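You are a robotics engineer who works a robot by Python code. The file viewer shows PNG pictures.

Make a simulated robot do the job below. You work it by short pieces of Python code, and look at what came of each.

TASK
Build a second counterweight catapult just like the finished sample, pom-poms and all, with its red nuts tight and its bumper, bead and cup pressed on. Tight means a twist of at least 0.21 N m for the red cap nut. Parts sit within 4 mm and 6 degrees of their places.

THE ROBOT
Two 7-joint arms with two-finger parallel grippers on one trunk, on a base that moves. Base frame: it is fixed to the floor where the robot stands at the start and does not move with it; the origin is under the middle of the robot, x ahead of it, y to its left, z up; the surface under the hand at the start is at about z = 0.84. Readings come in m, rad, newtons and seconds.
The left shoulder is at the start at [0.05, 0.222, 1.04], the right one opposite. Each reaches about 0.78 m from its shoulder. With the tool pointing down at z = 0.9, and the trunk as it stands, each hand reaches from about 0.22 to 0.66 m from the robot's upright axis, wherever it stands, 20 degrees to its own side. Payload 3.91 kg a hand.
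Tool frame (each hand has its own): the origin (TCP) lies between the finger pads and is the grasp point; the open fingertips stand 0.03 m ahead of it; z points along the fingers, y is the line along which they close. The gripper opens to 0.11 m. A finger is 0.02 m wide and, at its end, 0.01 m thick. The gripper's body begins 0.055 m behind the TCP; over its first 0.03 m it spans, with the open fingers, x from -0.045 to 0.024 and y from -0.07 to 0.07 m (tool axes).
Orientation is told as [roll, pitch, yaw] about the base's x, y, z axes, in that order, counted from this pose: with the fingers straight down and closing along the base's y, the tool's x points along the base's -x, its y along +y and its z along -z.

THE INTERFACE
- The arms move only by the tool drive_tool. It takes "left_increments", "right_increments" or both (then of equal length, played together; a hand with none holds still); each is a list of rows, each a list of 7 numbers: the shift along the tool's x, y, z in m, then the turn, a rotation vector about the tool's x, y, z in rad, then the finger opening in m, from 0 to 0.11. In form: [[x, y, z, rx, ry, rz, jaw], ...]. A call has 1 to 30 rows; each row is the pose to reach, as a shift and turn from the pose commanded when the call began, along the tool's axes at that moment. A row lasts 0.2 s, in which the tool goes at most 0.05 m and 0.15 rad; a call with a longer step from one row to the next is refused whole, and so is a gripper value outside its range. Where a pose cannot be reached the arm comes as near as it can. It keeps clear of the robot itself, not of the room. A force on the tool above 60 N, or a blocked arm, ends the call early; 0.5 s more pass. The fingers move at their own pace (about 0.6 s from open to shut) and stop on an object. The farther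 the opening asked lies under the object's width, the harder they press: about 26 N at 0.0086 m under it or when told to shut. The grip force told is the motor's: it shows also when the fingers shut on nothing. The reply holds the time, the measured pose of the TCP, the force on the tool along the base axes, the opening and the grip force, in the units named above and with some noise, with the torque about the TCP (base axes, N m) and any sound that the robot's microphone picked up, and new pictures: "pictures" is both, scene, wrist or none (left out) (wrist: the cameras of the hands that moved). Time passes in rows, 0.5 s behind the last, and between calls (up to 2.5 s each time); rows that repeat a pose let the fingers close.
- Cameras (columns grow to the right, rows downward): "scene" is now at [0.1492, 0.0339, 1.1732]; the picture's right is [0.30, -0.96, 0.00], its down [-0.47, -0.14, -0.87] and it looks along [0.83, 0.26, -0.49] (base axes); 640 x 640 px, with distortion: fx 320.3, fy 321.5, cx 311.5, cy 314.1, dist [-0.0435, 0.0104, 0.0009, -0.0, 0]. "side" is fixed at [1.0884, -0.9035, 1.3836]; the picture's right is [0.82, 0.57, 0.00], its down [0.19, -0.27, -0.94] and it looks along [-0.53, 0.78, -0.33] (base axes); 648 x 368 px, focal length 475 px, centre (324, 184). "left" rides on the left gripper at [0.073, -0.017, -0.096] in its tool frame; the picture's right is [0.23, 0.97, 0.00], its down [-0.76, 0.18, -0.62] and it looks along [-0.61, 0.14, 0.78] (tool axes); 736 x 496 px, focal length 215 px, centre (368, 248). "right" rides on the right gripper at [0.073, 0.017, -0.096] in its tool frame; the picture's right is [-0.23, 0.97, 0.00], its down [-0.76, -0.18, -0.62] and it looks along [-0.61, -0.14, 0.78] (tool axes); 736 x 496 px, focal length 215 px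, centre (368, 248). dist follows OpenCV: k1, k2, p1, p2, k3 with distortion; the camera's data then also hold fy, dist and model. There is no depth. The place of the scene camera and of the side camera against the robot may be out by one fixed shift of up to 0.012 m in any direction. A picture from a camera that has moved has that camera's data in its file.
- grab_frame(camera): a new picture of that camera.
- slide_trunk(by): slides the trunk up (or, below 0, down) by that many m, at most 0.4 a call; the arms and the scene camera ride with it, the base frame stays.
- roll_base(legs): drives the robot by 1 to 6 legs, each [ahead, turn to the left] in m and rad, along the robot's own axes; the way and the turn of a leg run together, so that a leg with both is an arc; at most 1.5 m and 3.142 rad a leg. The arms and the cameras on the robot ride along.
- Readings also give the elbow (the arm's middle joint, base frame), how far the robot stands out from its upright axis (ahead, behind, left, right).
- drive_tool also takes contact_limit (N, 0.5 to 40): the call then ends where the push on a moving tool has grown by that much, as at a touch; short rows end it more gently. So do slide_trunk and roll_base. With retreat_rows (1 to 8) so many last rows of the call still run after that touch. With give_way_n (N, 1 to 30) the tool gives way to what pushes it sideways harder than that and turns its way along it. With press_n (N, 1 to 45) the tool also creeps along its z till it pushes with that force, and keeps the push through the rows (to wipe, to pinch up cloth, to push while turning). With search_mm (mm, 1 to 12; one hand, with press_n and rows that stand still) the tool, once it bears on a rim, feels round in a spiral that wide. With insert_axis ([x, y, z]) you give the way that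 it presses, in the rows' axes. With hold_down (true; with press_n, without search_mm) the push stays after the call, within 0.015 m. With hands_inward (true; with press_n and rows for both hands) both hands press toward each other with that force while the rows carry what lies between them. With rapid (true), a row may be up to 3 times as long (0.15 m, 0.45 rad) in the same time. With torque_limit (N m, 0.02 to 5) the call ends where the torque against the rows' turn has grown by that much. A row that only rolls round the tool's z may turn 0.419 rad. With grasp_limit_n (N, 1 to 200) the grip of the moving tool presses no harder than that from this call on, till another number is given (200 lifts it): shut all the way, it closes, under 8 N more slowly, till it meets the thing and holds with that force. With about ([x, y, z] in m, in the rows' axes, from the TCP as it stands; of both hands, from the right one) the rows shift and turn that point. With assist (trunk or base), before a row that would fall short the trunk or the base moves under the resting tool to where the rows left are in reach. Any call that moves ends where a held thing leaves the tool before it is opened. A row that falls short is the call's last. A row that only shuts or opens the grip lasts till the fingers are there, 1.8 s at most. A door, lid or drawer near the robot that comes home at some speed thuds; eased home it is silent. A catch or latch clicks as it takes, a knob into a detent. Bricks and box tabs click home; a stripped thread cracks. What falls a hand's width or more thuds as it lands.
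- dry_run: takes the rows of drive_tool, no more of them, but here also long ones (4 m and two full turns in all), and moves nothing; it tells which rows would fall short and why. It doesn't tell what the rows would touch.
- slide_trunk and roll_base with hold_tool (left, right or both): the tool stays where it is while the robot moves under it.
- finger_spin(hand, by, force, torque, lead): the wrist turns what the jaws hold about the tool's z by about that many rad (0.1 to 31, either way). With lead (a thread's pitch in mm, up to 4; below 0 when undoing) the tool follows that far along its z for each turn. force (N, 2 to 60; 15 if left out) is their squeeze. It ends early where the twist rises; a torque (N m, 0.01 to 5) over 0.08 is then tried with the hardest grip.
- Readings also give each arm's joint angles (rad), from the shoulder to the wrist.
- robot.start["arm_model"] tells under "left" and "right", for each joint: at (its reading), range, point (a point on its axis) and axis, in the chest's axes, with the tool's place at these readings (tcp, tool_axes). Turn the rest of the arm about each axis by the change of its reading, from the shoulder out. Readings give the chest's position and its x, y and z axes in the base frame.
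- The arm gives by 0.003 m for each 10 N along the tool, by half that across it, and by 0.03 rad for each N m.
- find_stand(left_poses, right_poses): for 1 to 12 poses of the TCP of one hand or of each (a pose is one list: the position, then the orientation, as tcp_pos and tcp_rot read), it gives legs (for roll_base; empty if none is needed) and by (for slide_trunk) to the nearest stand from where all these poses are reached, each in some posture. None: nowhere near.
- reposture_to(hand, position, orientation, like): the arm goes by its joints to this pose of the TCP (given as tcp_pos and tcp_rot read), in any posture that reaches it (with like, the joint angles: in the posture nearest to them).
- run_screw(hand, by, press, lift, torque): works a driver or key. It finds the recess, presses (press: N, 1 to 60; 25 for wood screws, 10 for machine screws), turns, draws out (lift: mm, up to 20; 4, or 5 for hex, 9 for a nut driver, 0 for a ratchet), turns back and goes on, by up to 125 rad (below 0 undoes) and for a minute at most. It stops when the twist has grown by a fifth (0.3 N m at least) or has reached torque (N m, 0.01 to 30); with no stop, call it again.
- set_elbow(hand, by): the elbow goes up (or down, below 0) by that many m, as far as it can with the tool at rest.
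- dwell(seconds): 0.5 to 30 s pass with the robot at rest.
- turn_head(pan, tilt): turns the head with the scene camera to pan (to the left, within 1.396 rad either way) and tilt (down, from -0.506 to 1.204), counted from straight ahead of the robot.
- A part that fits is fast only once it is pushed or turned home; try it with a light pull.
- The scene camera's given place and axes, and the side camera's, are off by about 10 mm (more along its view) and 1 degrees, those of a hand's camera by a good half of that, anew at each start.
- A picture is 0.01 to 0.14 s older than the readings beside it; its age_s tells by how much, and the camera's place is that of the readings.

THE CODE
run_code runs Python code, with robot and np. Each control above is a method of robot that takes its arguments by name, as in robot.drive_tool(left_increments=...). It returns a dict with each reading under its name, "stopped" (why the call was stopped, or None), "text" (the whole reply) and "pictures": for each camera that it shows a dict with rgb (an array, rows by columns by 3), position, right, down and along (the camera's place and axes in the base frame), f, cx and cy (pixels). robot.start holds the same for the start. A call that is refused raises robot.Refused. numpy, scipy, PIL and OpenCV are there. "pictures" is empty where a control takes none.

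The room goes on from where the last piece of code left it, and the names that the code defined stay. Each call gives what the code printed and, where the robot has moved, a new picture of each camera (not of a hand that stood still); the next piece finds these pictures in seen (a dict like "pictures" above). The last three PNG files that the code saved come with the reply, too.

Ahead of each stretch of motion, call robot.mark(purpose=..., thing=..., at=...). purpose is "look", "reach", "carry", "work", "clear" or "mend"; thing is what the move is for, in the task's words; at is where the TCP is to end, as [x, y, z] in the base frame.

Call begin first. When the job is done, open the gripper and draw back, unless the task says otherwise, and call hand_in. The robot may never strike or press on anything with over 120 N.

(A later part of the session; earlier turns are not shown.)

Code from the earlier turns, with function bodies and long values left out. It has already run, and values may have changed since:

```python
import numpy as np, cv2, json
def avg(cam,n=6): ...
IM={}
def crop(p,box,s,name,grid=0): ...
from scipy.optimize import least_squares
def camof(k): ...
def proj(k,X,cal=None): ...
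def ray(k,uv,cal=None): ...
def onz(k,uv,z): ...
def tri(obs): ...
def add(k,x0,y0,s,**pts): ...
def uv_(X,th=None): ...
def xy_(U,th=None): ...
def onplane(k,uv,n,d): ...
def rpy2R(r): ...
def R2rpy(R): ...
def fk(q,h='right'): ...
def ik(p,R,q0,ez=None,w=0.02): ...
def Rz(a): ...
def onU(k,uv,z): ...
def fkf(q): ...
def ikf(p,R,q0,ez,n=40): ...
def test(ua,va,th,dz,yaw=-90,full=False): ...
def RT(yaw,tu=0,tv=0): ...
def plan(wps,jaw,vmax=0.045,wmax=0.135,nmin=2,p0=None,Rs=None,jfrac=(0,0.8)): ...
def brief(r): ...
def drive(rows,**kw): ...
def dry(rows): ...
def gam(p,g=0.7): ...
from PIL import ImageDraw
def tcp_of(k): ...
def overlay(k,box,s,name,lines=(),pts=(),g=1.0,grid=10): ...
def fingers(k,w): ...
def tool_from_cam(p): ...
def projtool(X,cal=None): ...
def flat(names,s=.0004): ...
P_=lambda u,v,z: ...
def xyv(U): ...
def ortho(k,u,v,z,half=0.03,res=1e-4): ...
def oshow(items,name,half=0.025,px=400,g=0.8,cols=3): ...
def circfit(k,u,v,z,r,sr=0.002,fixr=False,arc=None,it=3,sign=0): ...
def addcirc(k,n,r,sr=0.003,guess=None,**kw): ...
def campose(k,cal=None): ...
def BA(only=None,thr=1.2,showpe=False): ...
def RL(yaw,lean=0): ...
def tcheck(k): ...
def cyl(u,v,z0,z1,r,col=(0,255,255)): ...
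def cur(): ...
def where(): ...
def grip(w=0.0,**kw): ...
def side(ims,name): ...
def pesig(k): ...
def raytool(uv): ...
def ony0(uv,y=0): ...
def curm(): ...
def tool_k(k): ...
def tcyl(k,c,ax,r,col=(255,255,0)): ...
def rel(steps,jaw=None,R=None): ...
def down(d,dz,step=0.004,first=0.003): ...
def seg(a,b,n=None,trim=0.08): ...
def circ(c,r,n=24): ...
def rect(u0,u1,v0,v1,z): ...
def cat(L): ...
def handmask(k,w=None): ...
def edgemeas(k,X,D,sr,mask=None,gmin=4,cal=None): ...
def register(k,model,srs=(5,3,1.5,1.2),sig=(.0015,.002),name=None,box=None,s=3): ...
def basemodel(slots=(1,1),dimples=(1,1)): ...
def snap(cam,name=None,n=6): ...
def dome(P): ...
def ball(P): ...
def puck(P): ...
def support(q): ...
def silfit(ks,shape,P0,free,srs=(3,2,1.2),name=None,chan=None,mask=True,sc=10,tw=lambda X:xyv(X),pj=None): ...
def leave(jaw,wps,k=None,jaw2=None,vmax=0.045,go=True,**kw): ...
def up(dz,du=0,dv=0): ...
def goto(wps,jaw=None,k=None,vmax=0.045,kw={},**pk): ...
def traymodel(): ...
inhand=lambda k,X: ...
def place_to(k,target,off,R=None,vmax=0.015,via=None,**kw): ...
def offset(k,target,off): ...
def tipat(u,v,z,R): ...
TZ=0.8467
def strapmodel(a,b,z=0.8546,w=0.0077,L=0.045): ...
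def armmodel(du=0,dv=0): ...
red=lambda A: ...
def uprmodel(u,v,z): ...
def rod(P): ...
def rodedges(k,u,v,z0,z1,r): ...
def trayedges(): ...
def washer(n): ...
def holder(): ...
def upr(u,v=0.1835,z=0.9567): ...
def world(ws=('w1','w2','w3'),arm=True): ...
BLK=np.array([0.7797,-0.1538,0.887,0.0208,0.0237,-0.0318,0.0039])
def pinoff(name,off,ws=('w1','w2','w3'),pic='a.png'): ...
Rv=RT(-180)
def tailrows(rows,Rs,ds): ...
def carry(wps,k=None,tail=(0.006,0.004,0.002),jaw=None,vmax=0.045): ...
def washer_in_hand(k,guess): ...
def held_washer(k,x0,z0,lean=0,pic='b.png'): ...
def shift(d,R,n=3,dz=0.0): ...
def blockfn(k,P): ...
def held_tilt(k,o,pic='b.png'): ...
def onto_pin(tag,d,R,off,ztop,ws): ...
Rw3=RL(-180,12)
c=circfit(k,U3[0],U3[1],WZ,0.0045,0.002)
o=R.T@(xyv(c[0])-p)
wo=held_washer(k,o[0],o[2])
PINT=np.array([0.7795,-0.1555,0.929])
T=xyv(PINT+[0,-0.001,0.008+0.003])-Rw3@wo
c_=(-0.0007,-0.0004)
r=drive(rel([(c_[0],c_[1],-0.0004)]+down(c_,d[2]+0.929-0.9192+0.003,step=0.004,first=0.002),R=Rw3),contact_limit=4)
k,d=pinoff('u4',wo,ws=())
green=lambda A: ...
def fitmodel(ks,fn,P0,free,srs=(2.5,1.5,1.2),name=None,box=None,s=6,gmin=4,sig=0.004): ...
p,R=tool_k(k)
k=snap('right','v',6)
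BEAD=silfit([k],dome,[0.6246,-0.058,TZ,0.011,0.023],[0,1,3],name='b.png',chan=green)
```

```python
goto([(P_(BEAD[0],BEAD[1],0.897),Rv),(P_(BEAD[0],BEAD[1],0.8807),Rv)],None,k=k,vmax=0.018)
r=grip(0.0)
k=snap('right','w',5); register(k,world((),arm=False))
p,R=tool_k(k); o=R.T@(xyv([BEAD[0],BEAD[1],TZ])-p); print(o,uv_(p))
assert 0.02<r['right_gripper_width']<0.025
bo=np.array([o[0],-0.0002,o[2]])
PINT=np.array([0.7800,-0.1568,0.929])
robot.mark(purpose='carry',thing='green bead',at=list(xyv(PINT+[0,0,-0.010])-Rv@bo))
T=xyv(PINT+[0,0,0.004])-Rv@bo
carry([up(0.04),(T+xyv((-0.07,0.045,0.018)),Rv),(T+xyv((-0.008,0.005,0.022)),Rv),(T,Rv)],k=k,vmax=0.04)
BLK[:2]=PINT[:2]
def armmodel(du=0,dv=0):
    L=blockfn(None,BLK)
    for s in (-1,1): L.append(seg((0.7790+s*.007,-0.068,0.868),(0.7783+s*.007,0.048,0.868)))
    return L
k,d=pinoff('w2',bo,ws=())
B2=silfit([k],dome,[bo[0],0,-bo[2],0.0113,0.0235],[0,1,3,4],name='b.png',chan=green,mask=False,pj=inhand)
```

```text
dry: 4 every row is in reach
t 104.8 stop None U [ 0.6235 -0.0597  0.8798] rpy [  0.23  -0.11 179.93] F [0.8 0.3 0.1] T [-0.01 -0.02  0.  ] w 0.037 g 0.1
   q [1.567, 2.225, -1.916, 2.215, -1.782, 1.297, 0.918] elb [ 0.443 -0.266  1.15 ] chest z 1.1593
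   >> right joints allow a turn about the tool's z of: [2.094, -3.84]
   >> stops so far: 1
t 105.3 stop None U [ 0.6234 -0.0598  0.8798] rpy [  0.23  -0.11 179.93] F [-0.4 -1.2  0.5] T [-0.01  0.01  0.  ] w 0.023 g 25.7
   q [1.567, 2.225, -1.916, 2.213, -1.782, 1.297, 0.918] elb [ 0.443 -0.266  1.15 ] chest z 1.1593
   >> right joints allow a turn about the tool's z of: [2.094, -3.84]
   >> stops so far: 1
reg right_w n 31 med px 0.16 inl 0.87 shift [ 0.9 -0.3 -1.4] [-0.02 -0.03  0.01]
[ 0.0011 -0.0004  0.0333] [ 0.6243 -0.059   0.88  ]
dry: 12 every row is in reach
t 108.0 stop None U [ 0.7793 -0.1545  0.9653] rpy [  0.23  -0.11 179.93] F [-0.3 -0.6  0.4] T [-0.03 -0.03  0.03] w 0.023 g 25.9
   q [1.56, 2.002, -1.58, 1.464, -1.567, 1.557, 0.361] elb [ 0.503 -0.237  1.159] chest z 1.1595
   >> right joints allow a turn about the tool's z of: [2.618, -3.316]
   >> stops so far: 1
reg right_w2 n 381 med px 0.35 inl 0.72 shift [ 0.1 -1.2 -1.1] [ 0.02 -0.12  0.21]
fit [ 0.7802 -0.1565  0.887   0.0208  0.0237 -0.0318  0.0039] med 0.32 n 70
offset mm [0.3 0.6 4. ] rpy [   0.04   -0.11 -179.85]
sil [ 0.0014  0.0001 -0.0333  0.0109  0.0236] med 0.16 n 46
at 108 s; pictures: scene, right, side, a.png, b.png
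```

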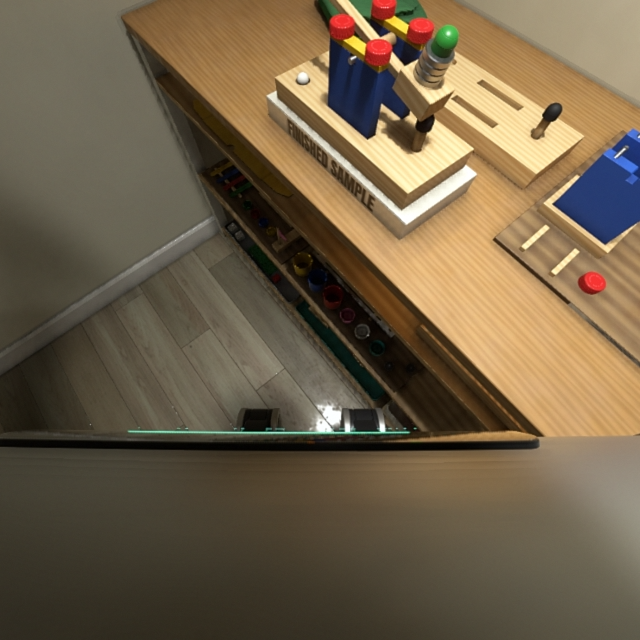

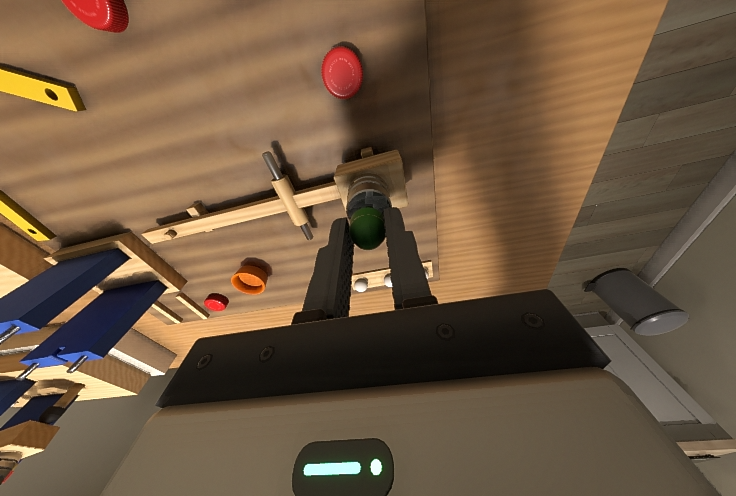

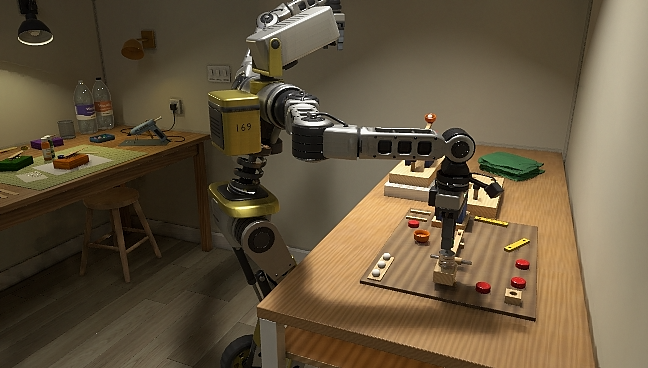

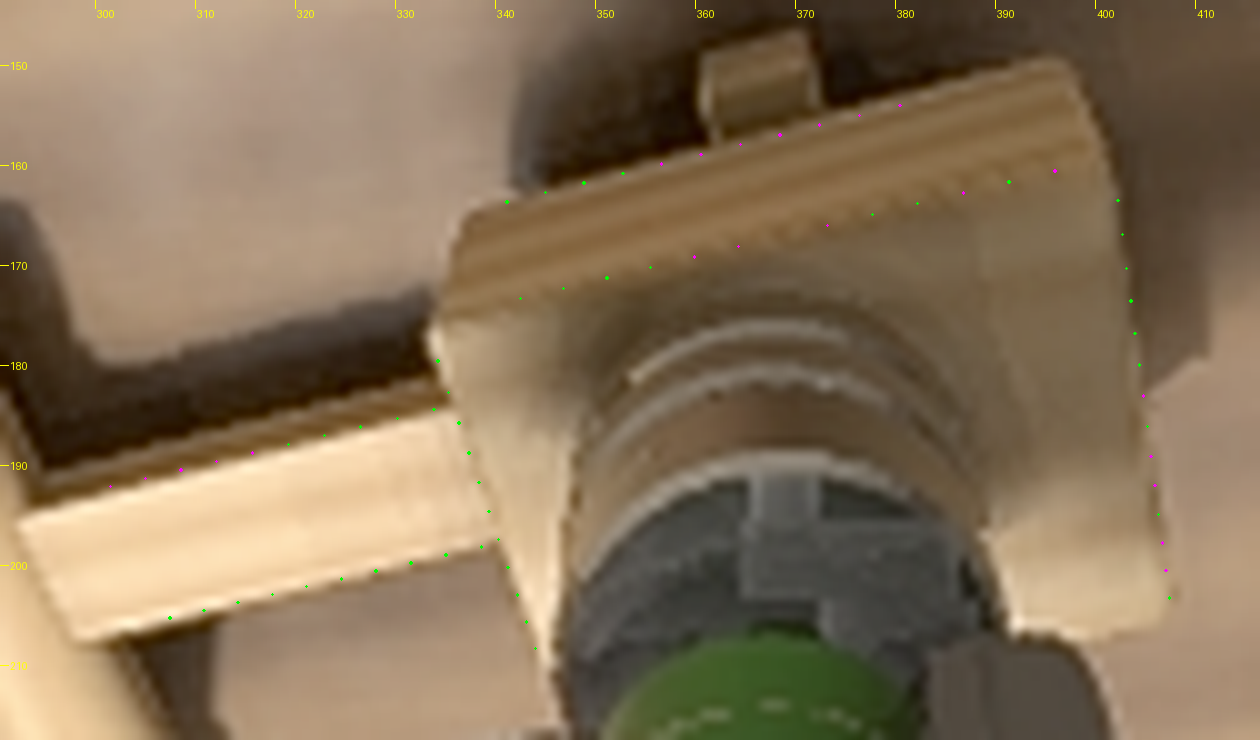

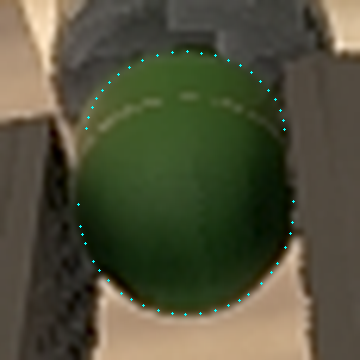

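```python
print('rest',onU(k,(360.9,149.3),TZ),onU(k,(370.7,146.8),TZ))
robot.mark(purpose='work',thing='green bead',at=list(xyv(PINT+[0,0,-0.010])-Rv@bo))
c_=(-0.0004,-0.0002)
r=drive(rel([(c_[0],c_[1],-0.001)]+down(c_,0.0205,step=0.002,first=0.003),R=Rv),contact_limit=10)
k,d=pinoff('w3',bo,ws=())
B2=silfit([k],dome,B2,[1,2],name='b.png',chan=green,mask=False,pj=inhand)
```

```text
rest [ 0.8053 -0.1563  0.8467] [ 0.8053 -0.1656  0.8467]
t 110.8 stop stopped in row 11 (right hand): the force on the tool changed by as much as was asked; the commanded pose now lies on the row's line, as far along as the tool got U [ 0.7783 -0.1563  0.9533] rpy [  0.11   0.11 179.71] F [ 0.9 -0.4  0.4] T [ 0.01 -0.   -0.02] w 0.023 g 26.0
   q [1.55, 2.007, -1.618, 1.47, -1.559, 1.504, 0.363] elb [ 0.501 -0.239  1.157] chest z 1.1594
   >> right joints allow a turn about the tool's z of: [2.618, -3.316]
   >> heard: snap
   >> stops so far: 1
   >> stopped in row 11 (right hand): the force on the tool changed by as much as was asked; the commanded pose now lies on the row's line, as far along as the tool got
reg right_w3 n 310 med px 0.31 inl 0.75 shift [ 1.5 -1.1 -0.6] [-0.   -0.12  0.35]
fit [ 0.7793 -0.1567  0.887   0.0208  0.0237 -0.0318  0.0039] med 0.33 n 65
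offset mm [ 0.7 -0.1 -8.9] rpy [   0.07    0.12 -179.87]
sil [ 0.0014  0.0001 -0.0333  0.0109  0.0236] med 0.21 n 47
at 111 s; pictures: scene, right, side, a.png, b.png
```

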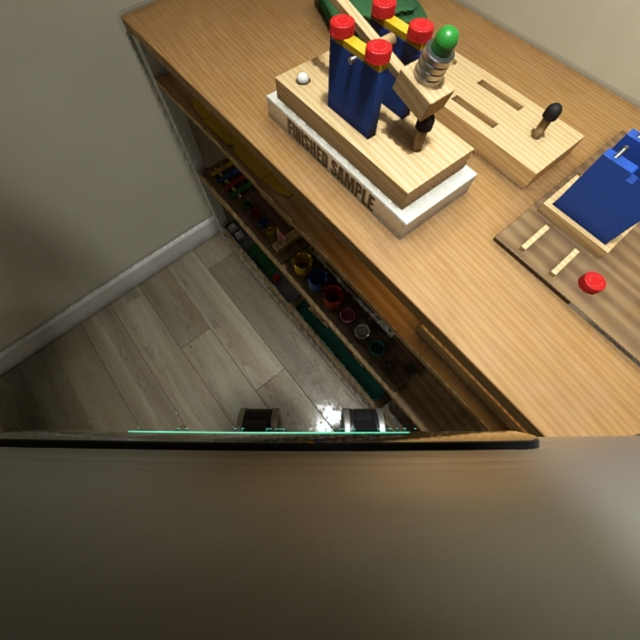

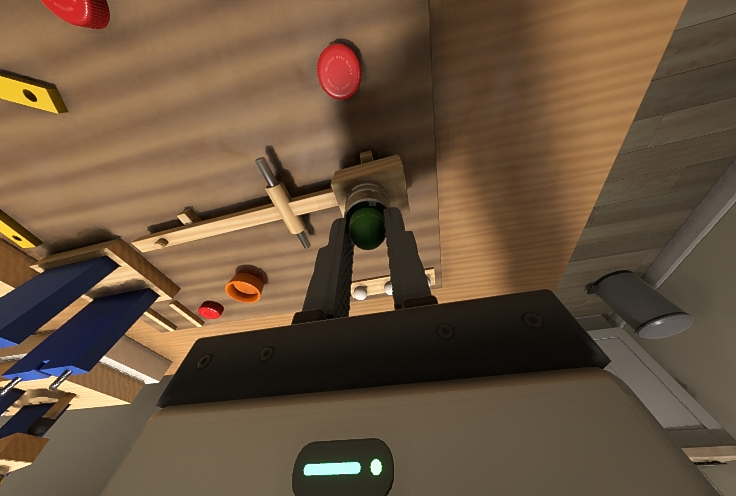

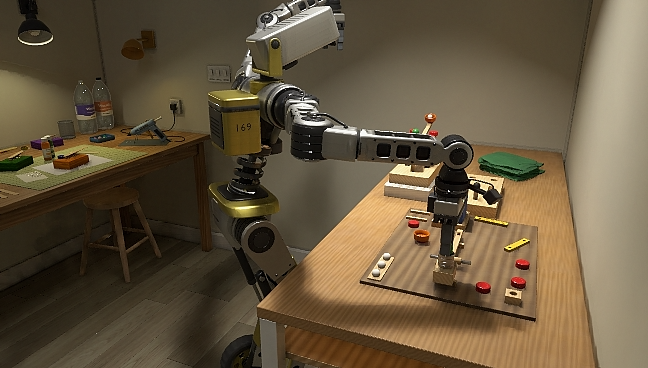

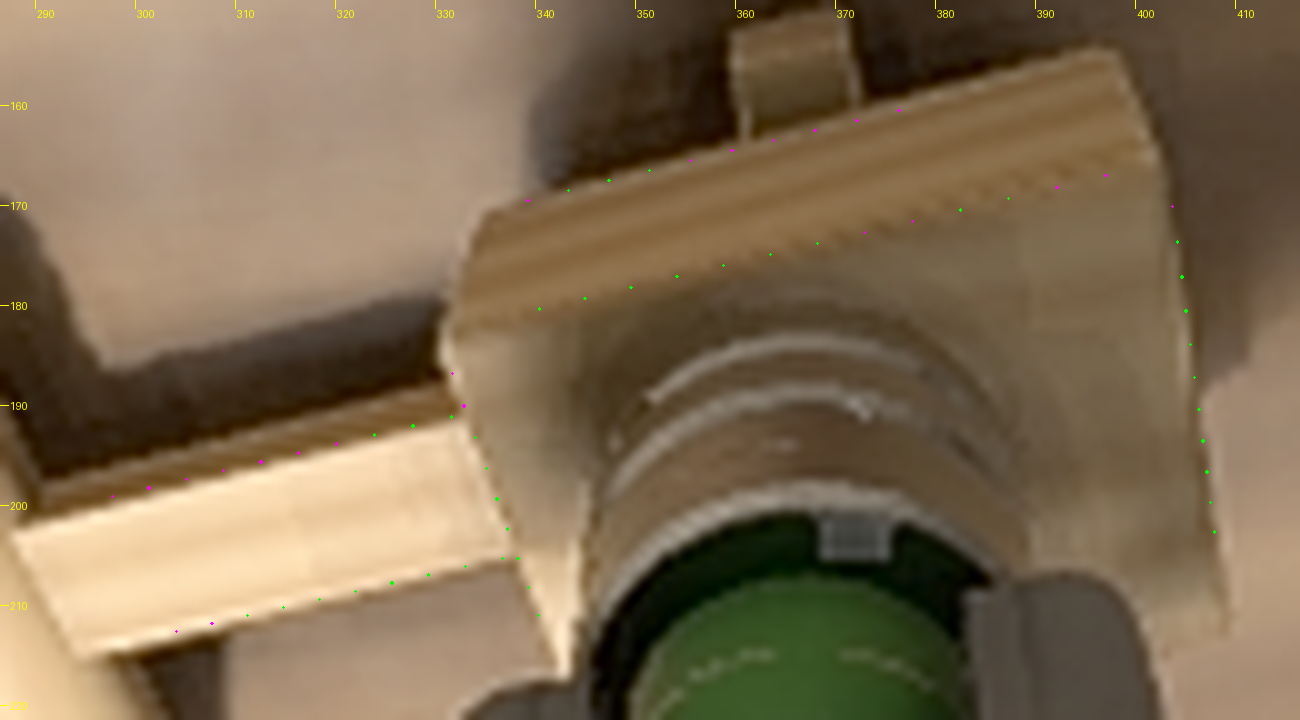

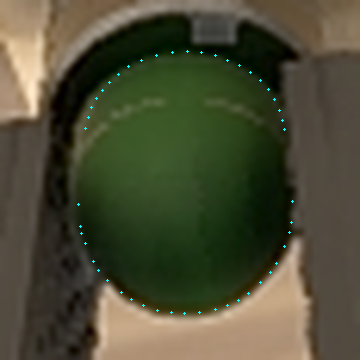

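```python
r=drive(rel([(0,0,0.002),(0,0,0.004),(0,0,0.005),(0,0,0.005),(0,0,0.005),(0,0,0.005)],R=Rv))
k2=snap('right','w4',5); register(k2,world((),arm=False)); print(uv_(tool_k(k2)[0]),uv_(tool_k(k)[0]))
side([overlay(kx,(310,140,430,260),5.5,None,g=.7) for kx in (k,k2)],'a.png')
```

```text
t 112.2 stop None U [ 0.7756 -0.1567  0.9559] rpy [  0.17   0.   179.71] F [-0.9  0.7 -2.2] T [-0.07  0.   -0.02] w 0.023 g 25.9
   q [1.546, 2.009, -1.604, 1.47, -1.559, 1.517, 0.363] elb [ 0.498 -0.239  1.161] chest z 1.1595
   >> right joints allow a turn about the tool's z of: [2.618, -3.316]
   >> stops so far: 1
reg right_w4 n 255 med px 0.3 inl 0.75 shift [-1.1 -0.7 -0.9] [-0.01 -0.08  0.06]
[ 0.7774 -0.1572  0.9572] [ 0.7789 -0.1569  0.9534]
at 112 s; pictures: scene, right, side, a.png
```

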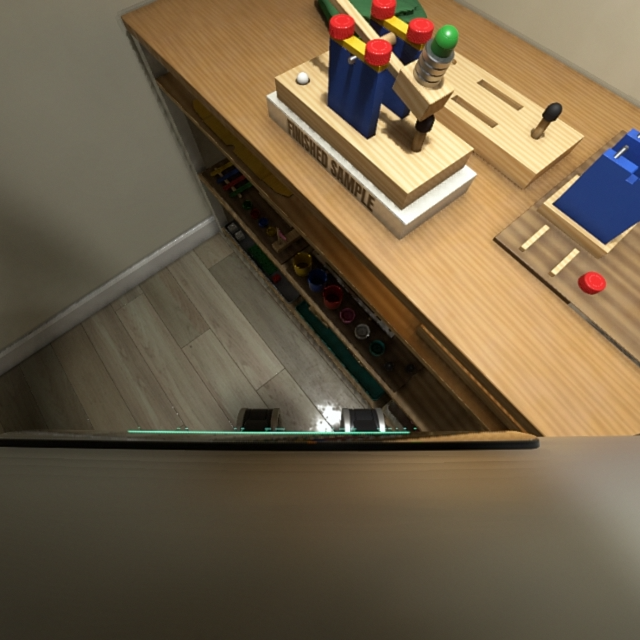

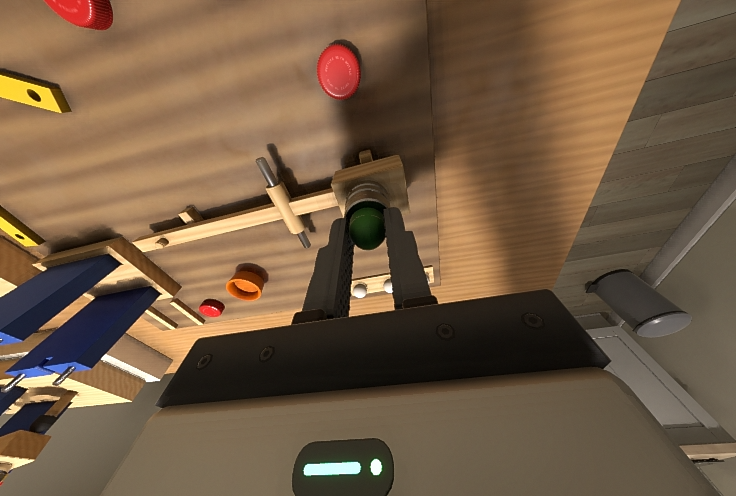

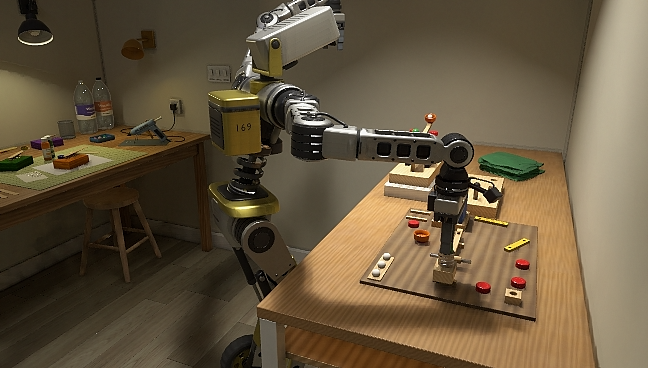

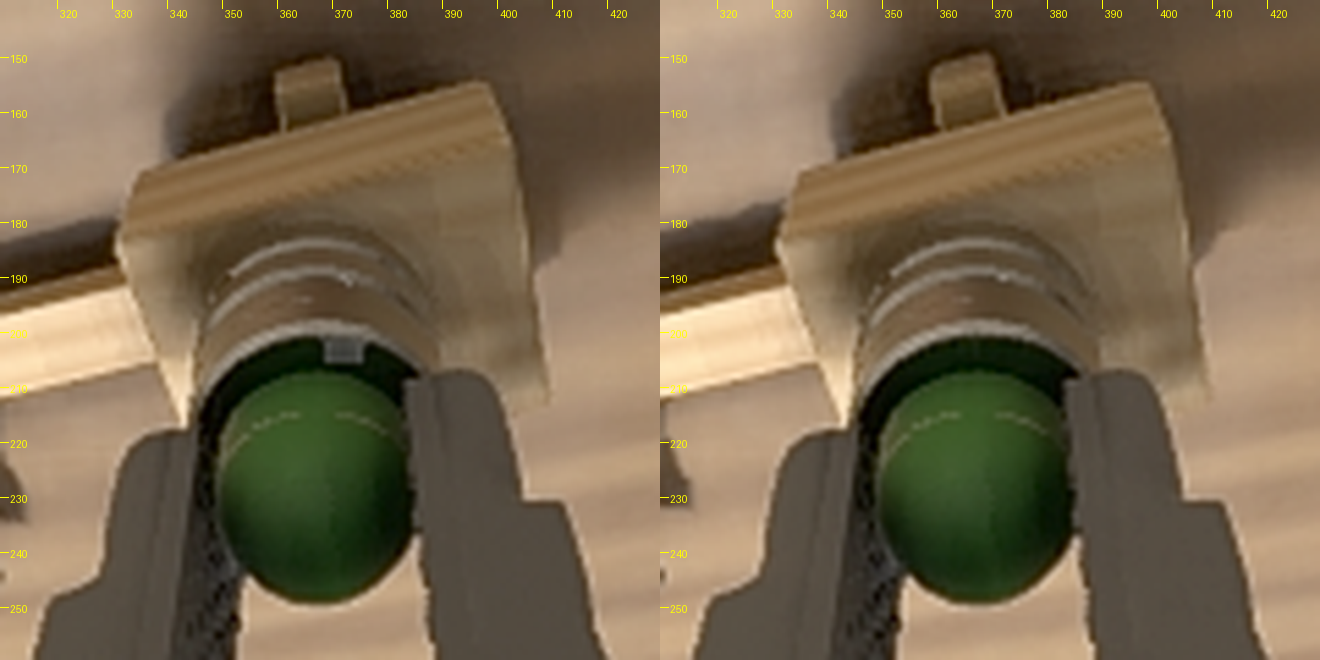

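```python
def cupshape(P):
    u,v,z1,r1,z0,r0=P[:6]; t=np.linspace(0,2*np.pi,72,endpoint=False)
    return np.vstack([np.c_[u+a*np.cos(t),v+a*np.sin(t),np.full(72,z)] for a,z in [(r0,z0),(r1,z1-.001),(r1-.001,z1)]])
orange=lambda A:(A[...,0]-A[...,2])/(A[...,0]+20)*255
CUP=silfit(['right_i','right_j','right_v','right_p'],cupshape,[0.686,0.023,0.873,0.021,0.858,0.019],range(6),name='a.png',chan=orange,srs=(5,3,2,1.2))
def floorfn(k,P): return [circ(P[:3],P[3],30)]
FL=fitmodel(['right_v','right_i','right_p'],floorfn,[CUP[0],CUP[1],0.861,0.0165],range(4),name='b.png',srs=(4,2.5,1.5))
ims=[]
for kx in ['scene0','right_l','right_m','side0']:
    c=np.round(proj(kx,xyv([CUP[0],CUP[1],0.86]))).astype(int); h=36 if kx[0]=='r' else 18
    ims.append(crop(gam(IM[kx],.6),(c[0]-h,c[1]-h,c[0]+h,c[1]+h),360/2/h,None))
side(ims,'c.png')
```

```text
sil [0.6866 0.0238 0.8714 0.0204 0.8572 0.0189] med 0.32 n 174
fit [0.6866 0.0233 0.861  0.0156] med 0.24 n 67
at 112 s; pictures: a.png, b.png, c.png
```

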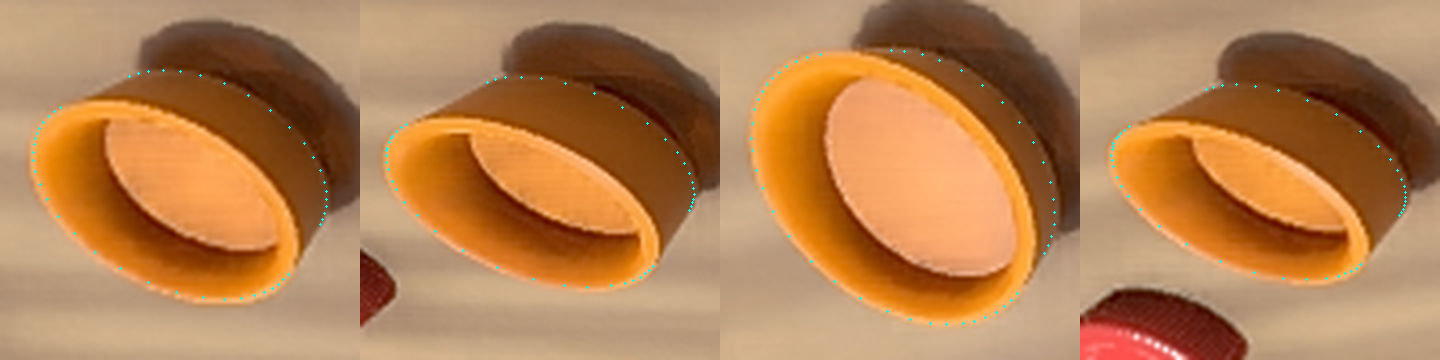

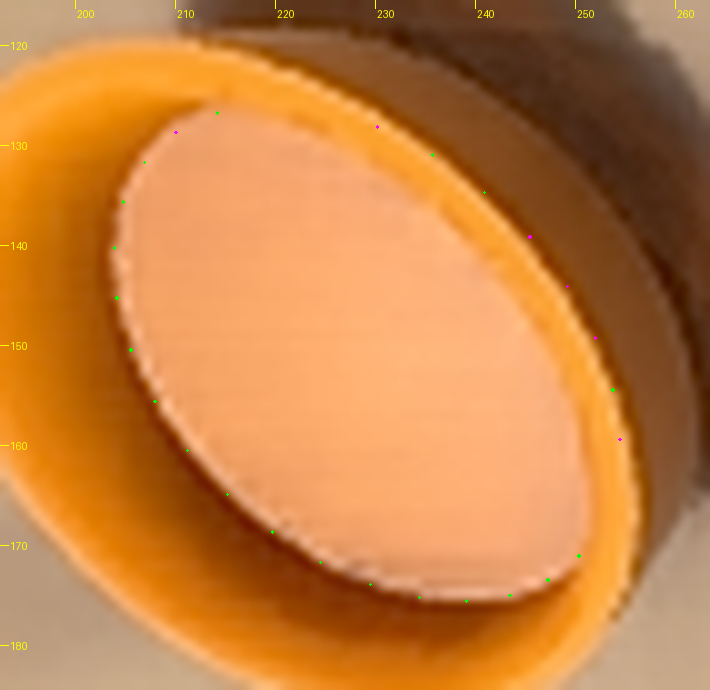

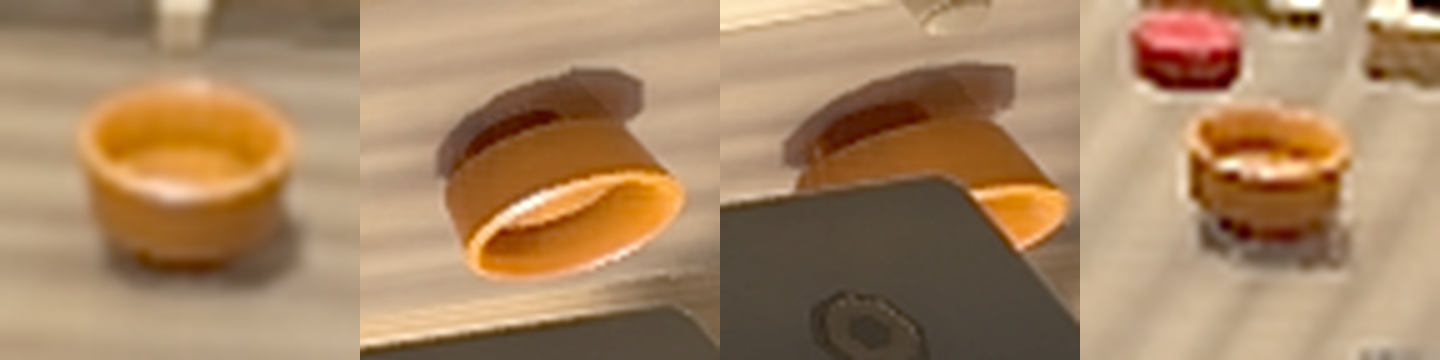

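```python
robot.mark(purpose='clear',thing='green bead',at=list(P_(0.778,-0.157,0.985)))
r=drive(rel([(0.0005,0.0005,-0.003),(0.001,0.0005,-0.0055)],R=Rv))
robot.mark(purpose='reach',thing='orange cup',at=list(P_(CUP[0],CUP[1],0.89)))
leave(0.04,[up(0.035),(P_(0.755,-0.11,0.995),Rv),(P_(0.70,0.0,0.965),Rv),(P_(CUP[0]+0.002,CUP[1],0.928),Rv)],vmax=0.04,jaw2=0.055)
k=snap('right','x',6); register(k,world((),arm=False),name='a.png',box=(0,0,736,330),s=1.9)
CUP1=silfit([k],cupshape,CUP,[0,1],name='b.png',chan=orange); print(uv_(tool_k(k)[0]))
```

```text
t 113.1 stop None U [ 0.78   -0.155   0.9526] rpy [  0.11   0.11 179.82] F [-1.2 -0.8  2.4] T [-0.03 -0.    0.01] w 0.023 g 25.9
   q [1.545, 2.0, -1.616, 1.461, -1.555, 1.503, 0.361] elb [ 0.502 -0.238  1.164] chest z 1.1596
   >> right joints allow a turn about the tool's z of: [2.618, -3.316]
   >> stops so far: 1
dry: 10 every row is in reach
t 116.1 stop None U [0.6872 0.0233 0.928 ] rpy [ -0.17  -0.23 179.88] F [-0.3  0.1 -0.3] T [-0.05 -0.04 -0.02] w 0.0549 g 0.1
   q [1.485, 1.88, -1.656, 2.044, -1.618, 1.41, 1.07] elb [ 0.533 -0.214  1.166] chest z 1.1595
   >> right joints allow a turn about the tool's z of: [1.92, -4.014]
   >> stops so far: 1
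reg right_x n 144 med px 0.26 inl 0.87 shift [-0.2 -0.2 -2.2] [-0.13  0.05  0.04]
sil [0.6865 0.0239 0.8714 0.0204 0.8572 0.0189] med 0.24 n 37
[0.6867 0.0224 0.9275]
at 116 s; pictures: scene, right, side, a.png, b.png
```

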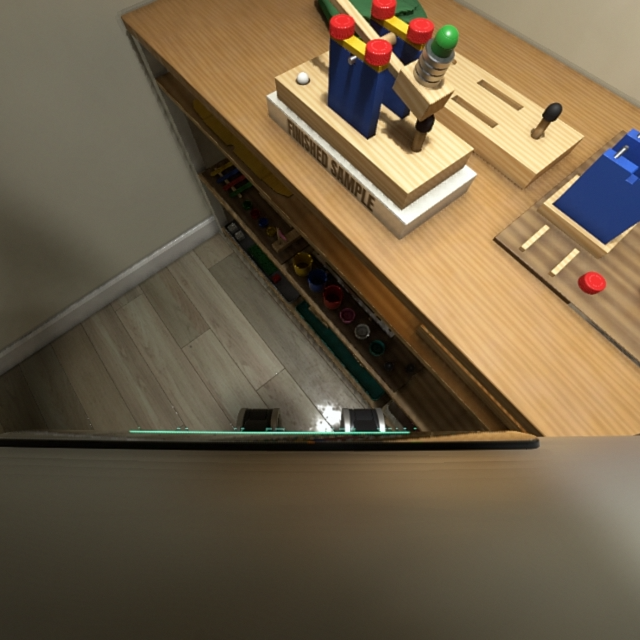

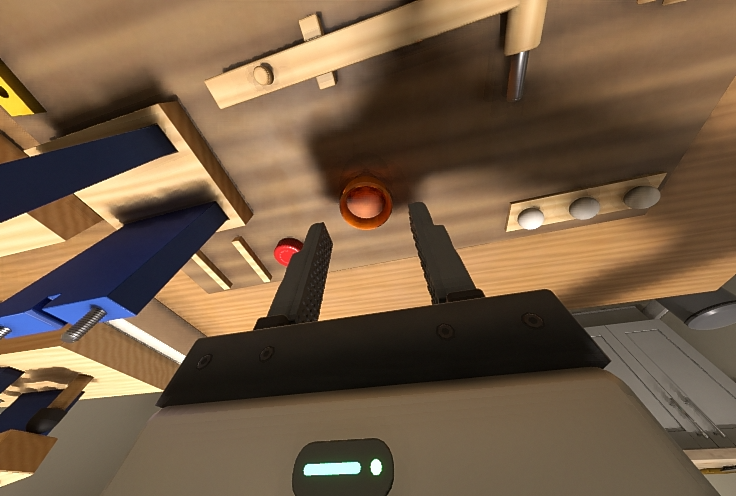

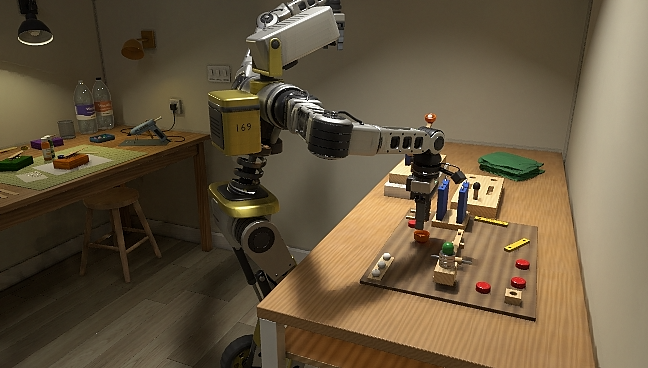

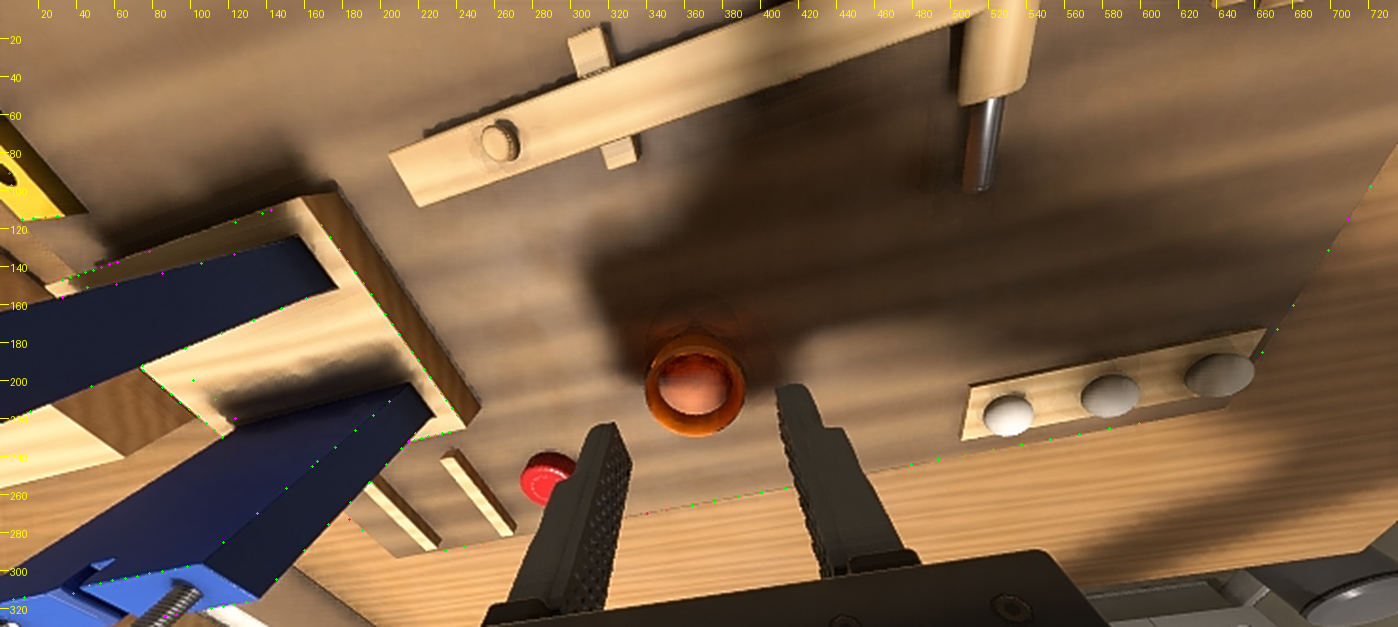

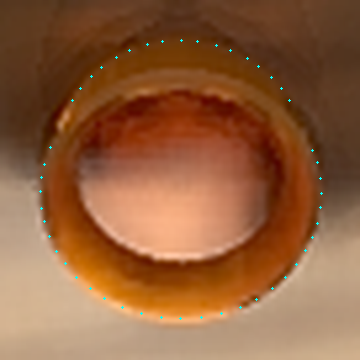

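```python
kx=k
oshow([(kx,0.777,0.056,0.8765,[.004]),(kx,0.777,0.056,0.868,[.004])],'a.png',half=.04,px=640)
goto([(P_(CUP1[0],CUP1[1],0.905),Rv),(P_(CUP1[0],CUP1[1],0.889),Rv)],None,k=k,vmax=0.018)
r=grip(0.0)
k=snap('right','y',5); register(k,world((),arm=False))
p,R=tool_k(k); o=R.T@(xyv([CUP1[0],CUP1[1],TZ])-p); print(o,uv_(p))
C2=silfit([k],cupshape,CUP1,[0,1],name='b.png',chan=orange); print(R.T@(xyv([C2[0],C2[1],TZ])-p))
```

```text
dry: 4 every row is in reach
t 117.3 stop None U [0.6865 0.0265 0.8885] rpy [   0.17    0.11 -179.78] F [-1.   0.7  0.2] T [-0.03 -0.01  0.01] w 0.0549 g 0.0
   q [1.422, 1.836, -1.742, 2.021, -1.677, 1.272, 1.091] elb [ 0.544 -0.208  1.169] chest z 1.1595
   >> right joints allow a turn about the tool's z of: [1.92, -4.014]
   >> stops so far: 1
t 118.3 stop None U [0.6876 0.0258 0.8889] rpy [   0.17    0.11 -179.78] F [-0.9  0.4 -0.3] T [-0.   -0.01  0.02] w 0.0388 g 26.4
   q [1.421, 1.836, -1.74, 2.019, -1.677, 1.271, 1.087] elb [ 0.544 -0.208  1.169] chest z 1.1595
   >> right joints allow a turn about the tool's z of: [1.92, -4.014]
   >> stops so far: 1
reg right_y n 97 med px 0.22 inl 0.85 shift [ 0.7  0.4 -2.8] [ 0.04  0.22 -0.07]
[0.0003 0.0022 0.0407] [0.6863 0.0261 0.8874]
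sil [0.6866 0.026  0.8714 0.0204 0.8572 0.0189] med 0.18 n 19
[0.0003 0.0001 0.0407]
at 118 s; pictures: scene, right, side, a.png, b.png
```

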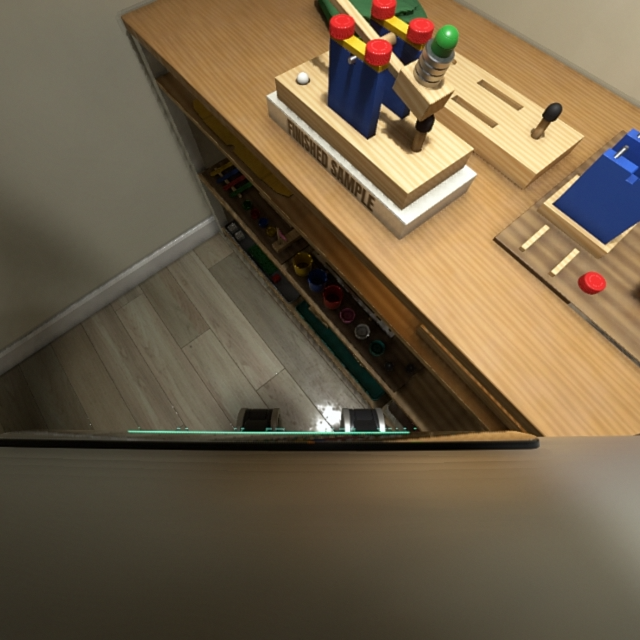

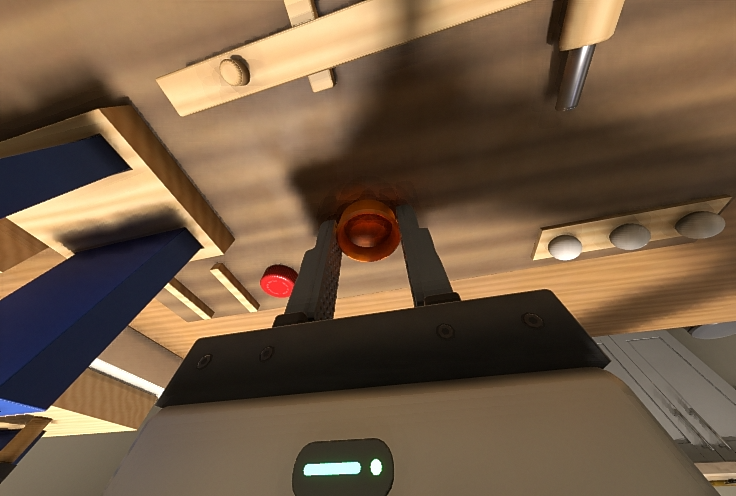

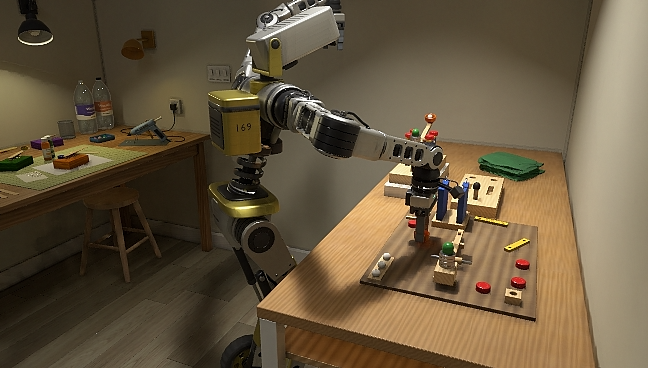

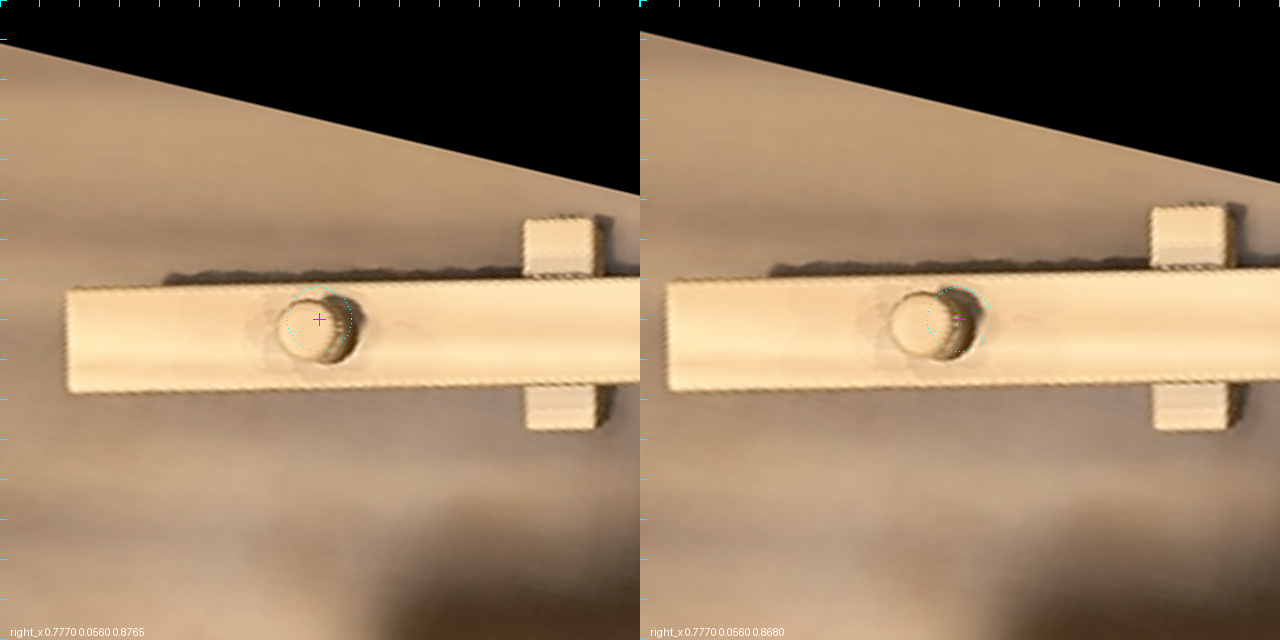

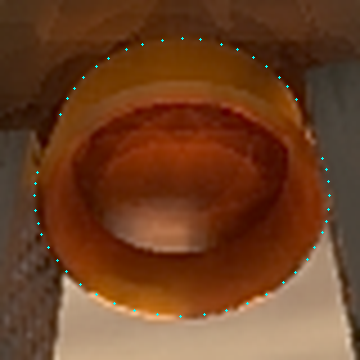

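```python
co=np.array([0.0003,-0.0001,0.0410])
def beamfn(k,P):
    u,v,a=P; z=0.868; d=np.array([a,1.,0]); d/=np.linalg.norm(d); n=np.array([d[1],-d[0],0]); c=np.array([u,v,z])
    L=[seg(c+s*.007*n+d*t0,c+s*.007*n+d*t1,n=nn) for s in (-1,1) for t0,t1,nn in [(-.125,-.04,20),(-.022,.034,14)]]
    return L+[seg(c+d*.035-n*.007,c+d*.035+n*.007,n=8)]
BM=fitmodel([kx],beamfn,[0.7758,0.0574,-0.02],[0,1,2],sig=[.004,.004,.02])
BM2=fitmodel([k],beamfn,BM,[0,1,2],sig=[.004,.004,.02]); print(circfit(k,BM2[0],BM2[1],0.8765,0.0035,0.0012),circfit(kx,BM[0],BM[1],0.8765,0.0035,0.0012))
CPEG=np.array([0.7758,0.0574,0.8765])
robot.mark(purpose='carry',thing='orange cup',at=list(xyv(CPEG-[0,0,0.0085])-Rv@co))
T=xyv(CPEG+[0,0,0.004])-Rv@co
carry([up(0.025),(T+xyv((-0.045,-0.017,0.017)),Rv),(T+xyv((-0.006,-0.002,0.019)),Rv),(T,Rv)],k=k,vmax=0.03)
def pegoff(name):
    k=snap('right',name,5); register(k,cat([world((),arm=False),cat(beamfn(k,BM))]))
    B=fitmodel([k],beamfn,BM,[0,1],name='a.png',sig=.001); return k,offset(k,CPEG+np.r_[(B-BM)[:2],0],co)
k,d=pegoff('y2')
def heldcup(k):
    return silfit([k],cupshape,[co[0],co[1],-co[2]+.0247,0.0204,-co[2]+.0105,0.0189],[0,1],name='b.png',chan=orange,pj=inhand)
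heldcup(k)
```

```text
fit [ 0.7757  0.0575 -0.0199] med 0.2 n 68
fit [ 0.7753  0.0575 -0.0185] med 0.07 n 42
(array([0.7753, 0.0574, 0.8765]), np.float64(0.0037705943116307684), 0.1167374249943134, 72) (array([0.776 , 0.0577, 0.8765]), np.float64(0.0034982353869521567), 0.12378663092247472, 72)
dry: 10 every row is in reach
t 120.7 stop None U [0.7754 0.0558 0.9233] rpy [  0.06   0.23 179.82] F [ 0.3  1.  -0.4] T [ 0.01 -0.02 -0.02] w 0.0388 g 25.6
   q [1.421, 1.611, -1.581, 1.637, -1.578, 1.408, 0.929] elb [ 0.591 -0.161  1.159] chest z 1.1595
   >> right joints allow a turn about the tool's z of: [1.92, -3.84]
   >> stops so far: 1
reg right_y2 n 244 med px 0.32 inl 0.69 shift [-0.2 -0.7  0.1] [ 0.06 -0.02  0.08]
fit [ 0.7756  0.0573 -0.0199] med 0.22 n 46
offset mm [ 1.3 -3.   5.5] rpy [ -0.09   0.14 179.85]
sil [ 0.0002 -0.0002 -0.0163  0.0204 -0.0305  0.0189] med 0.29 n 21
at 121 s; pictures: scene, right, side, a.png, b.png
```

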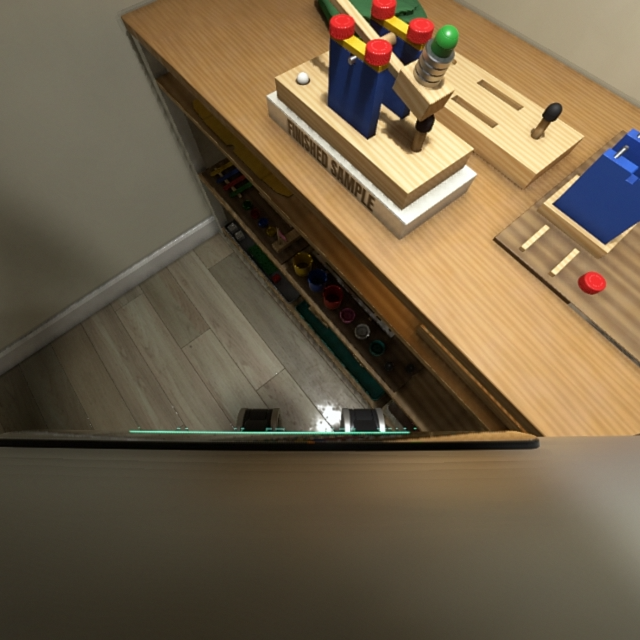

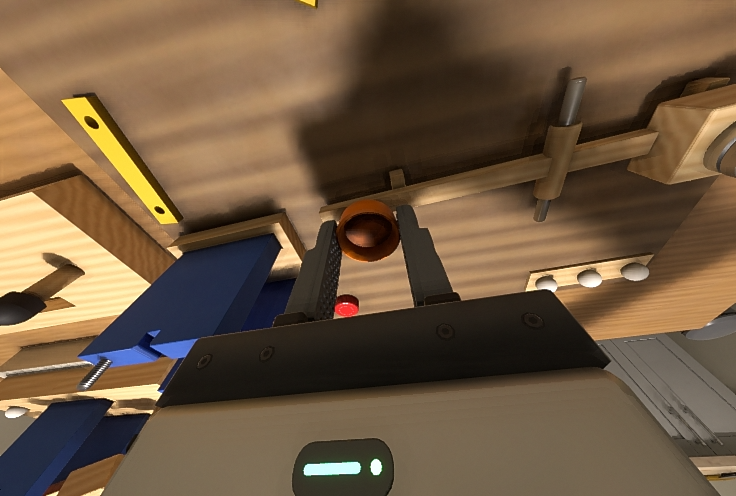

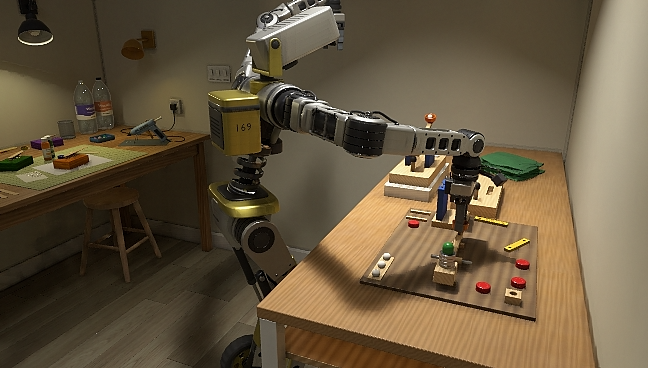

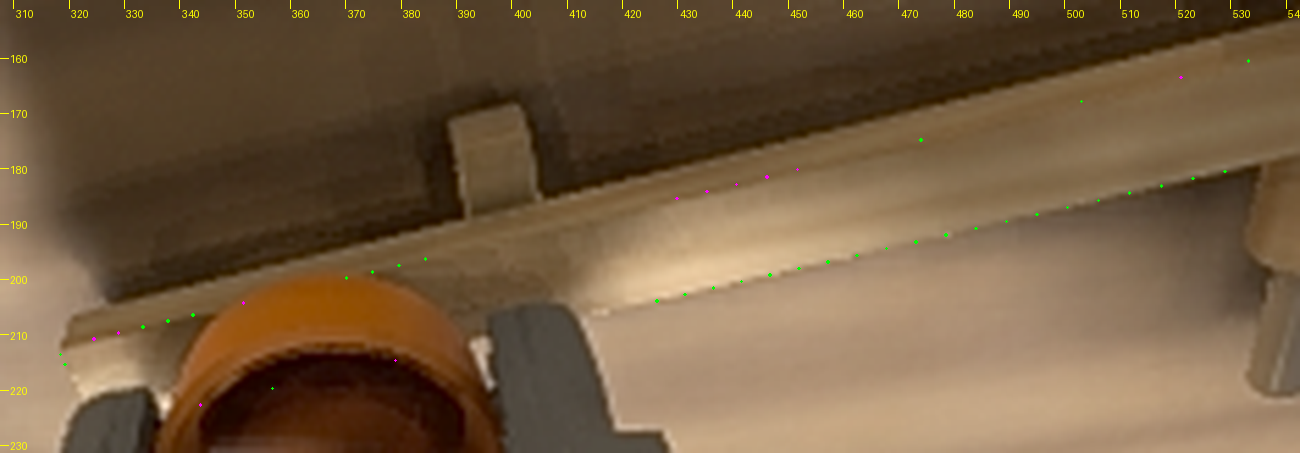

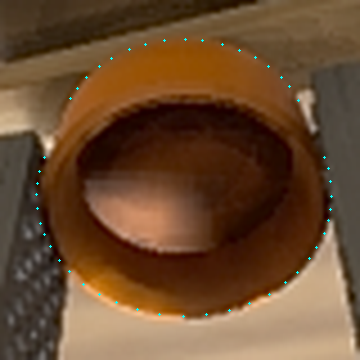

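```python
def pegoff(name,k=None):
    k=k or snap('right',name,5); register(k,cat([world((),arm=False),cat(beamfn(k,BM)),basemodel()]),name='c.png',box=(0,50,736,400),s=1.9)
    B=fitmodel([k],beamfn,BM,[0,1],name='a.png',sig=.001); return k,offset(k,CPEG+np.r_[(B-BM)[:2],0],co)
k,d=pegoff('',k)
shift(-d*0.9,Rv,dz=-(d[2]-0.002))
k,d=pegoff('y3')
```

```text
reg right_y2 n 343 med px 0.26 inl 0.77 shift [-0.2 -0.5  0.4] [ 0.06 -0.06  0.03]
fit [ 0.7756  0.0575 -0.0199] med 0.23 n 48
offset mm [ 1.5 -3.   5.8] rpy [ -0.09   0.18 179.8 ]
t 121.4 stop None U [0.7752 0.0563 0.9178] rpy [  0.17   0.23 179.82] F [-0.3  0.6  0.3] T [0.04 0.   0.05] w 0.0388 g 26.1
   q [1.414, 1.604, -1.587, 1.637, -1.58, 1.396, 0.935] elb [ 0.587 -0.159  1.159] chest z 1.1595
   >> right joints allow a turn about the tool's z of: [1.92, -3.84]
   >> stops so far: 1
reg right_y3 n 326 med px 0.2 inl 0.79 shift [ 0.3 -0.5 -0.7] [ 0.13 -0.04  0.02]
fit [ 0.7756  0.0577 -0.0199] med 0.16 n 43
offset mm [ 0.9 -0.9  2.2] rpy [ -0.02   0.13 179.81]
at 121 s; pictures: scene, right, side, c.png, a.png
```

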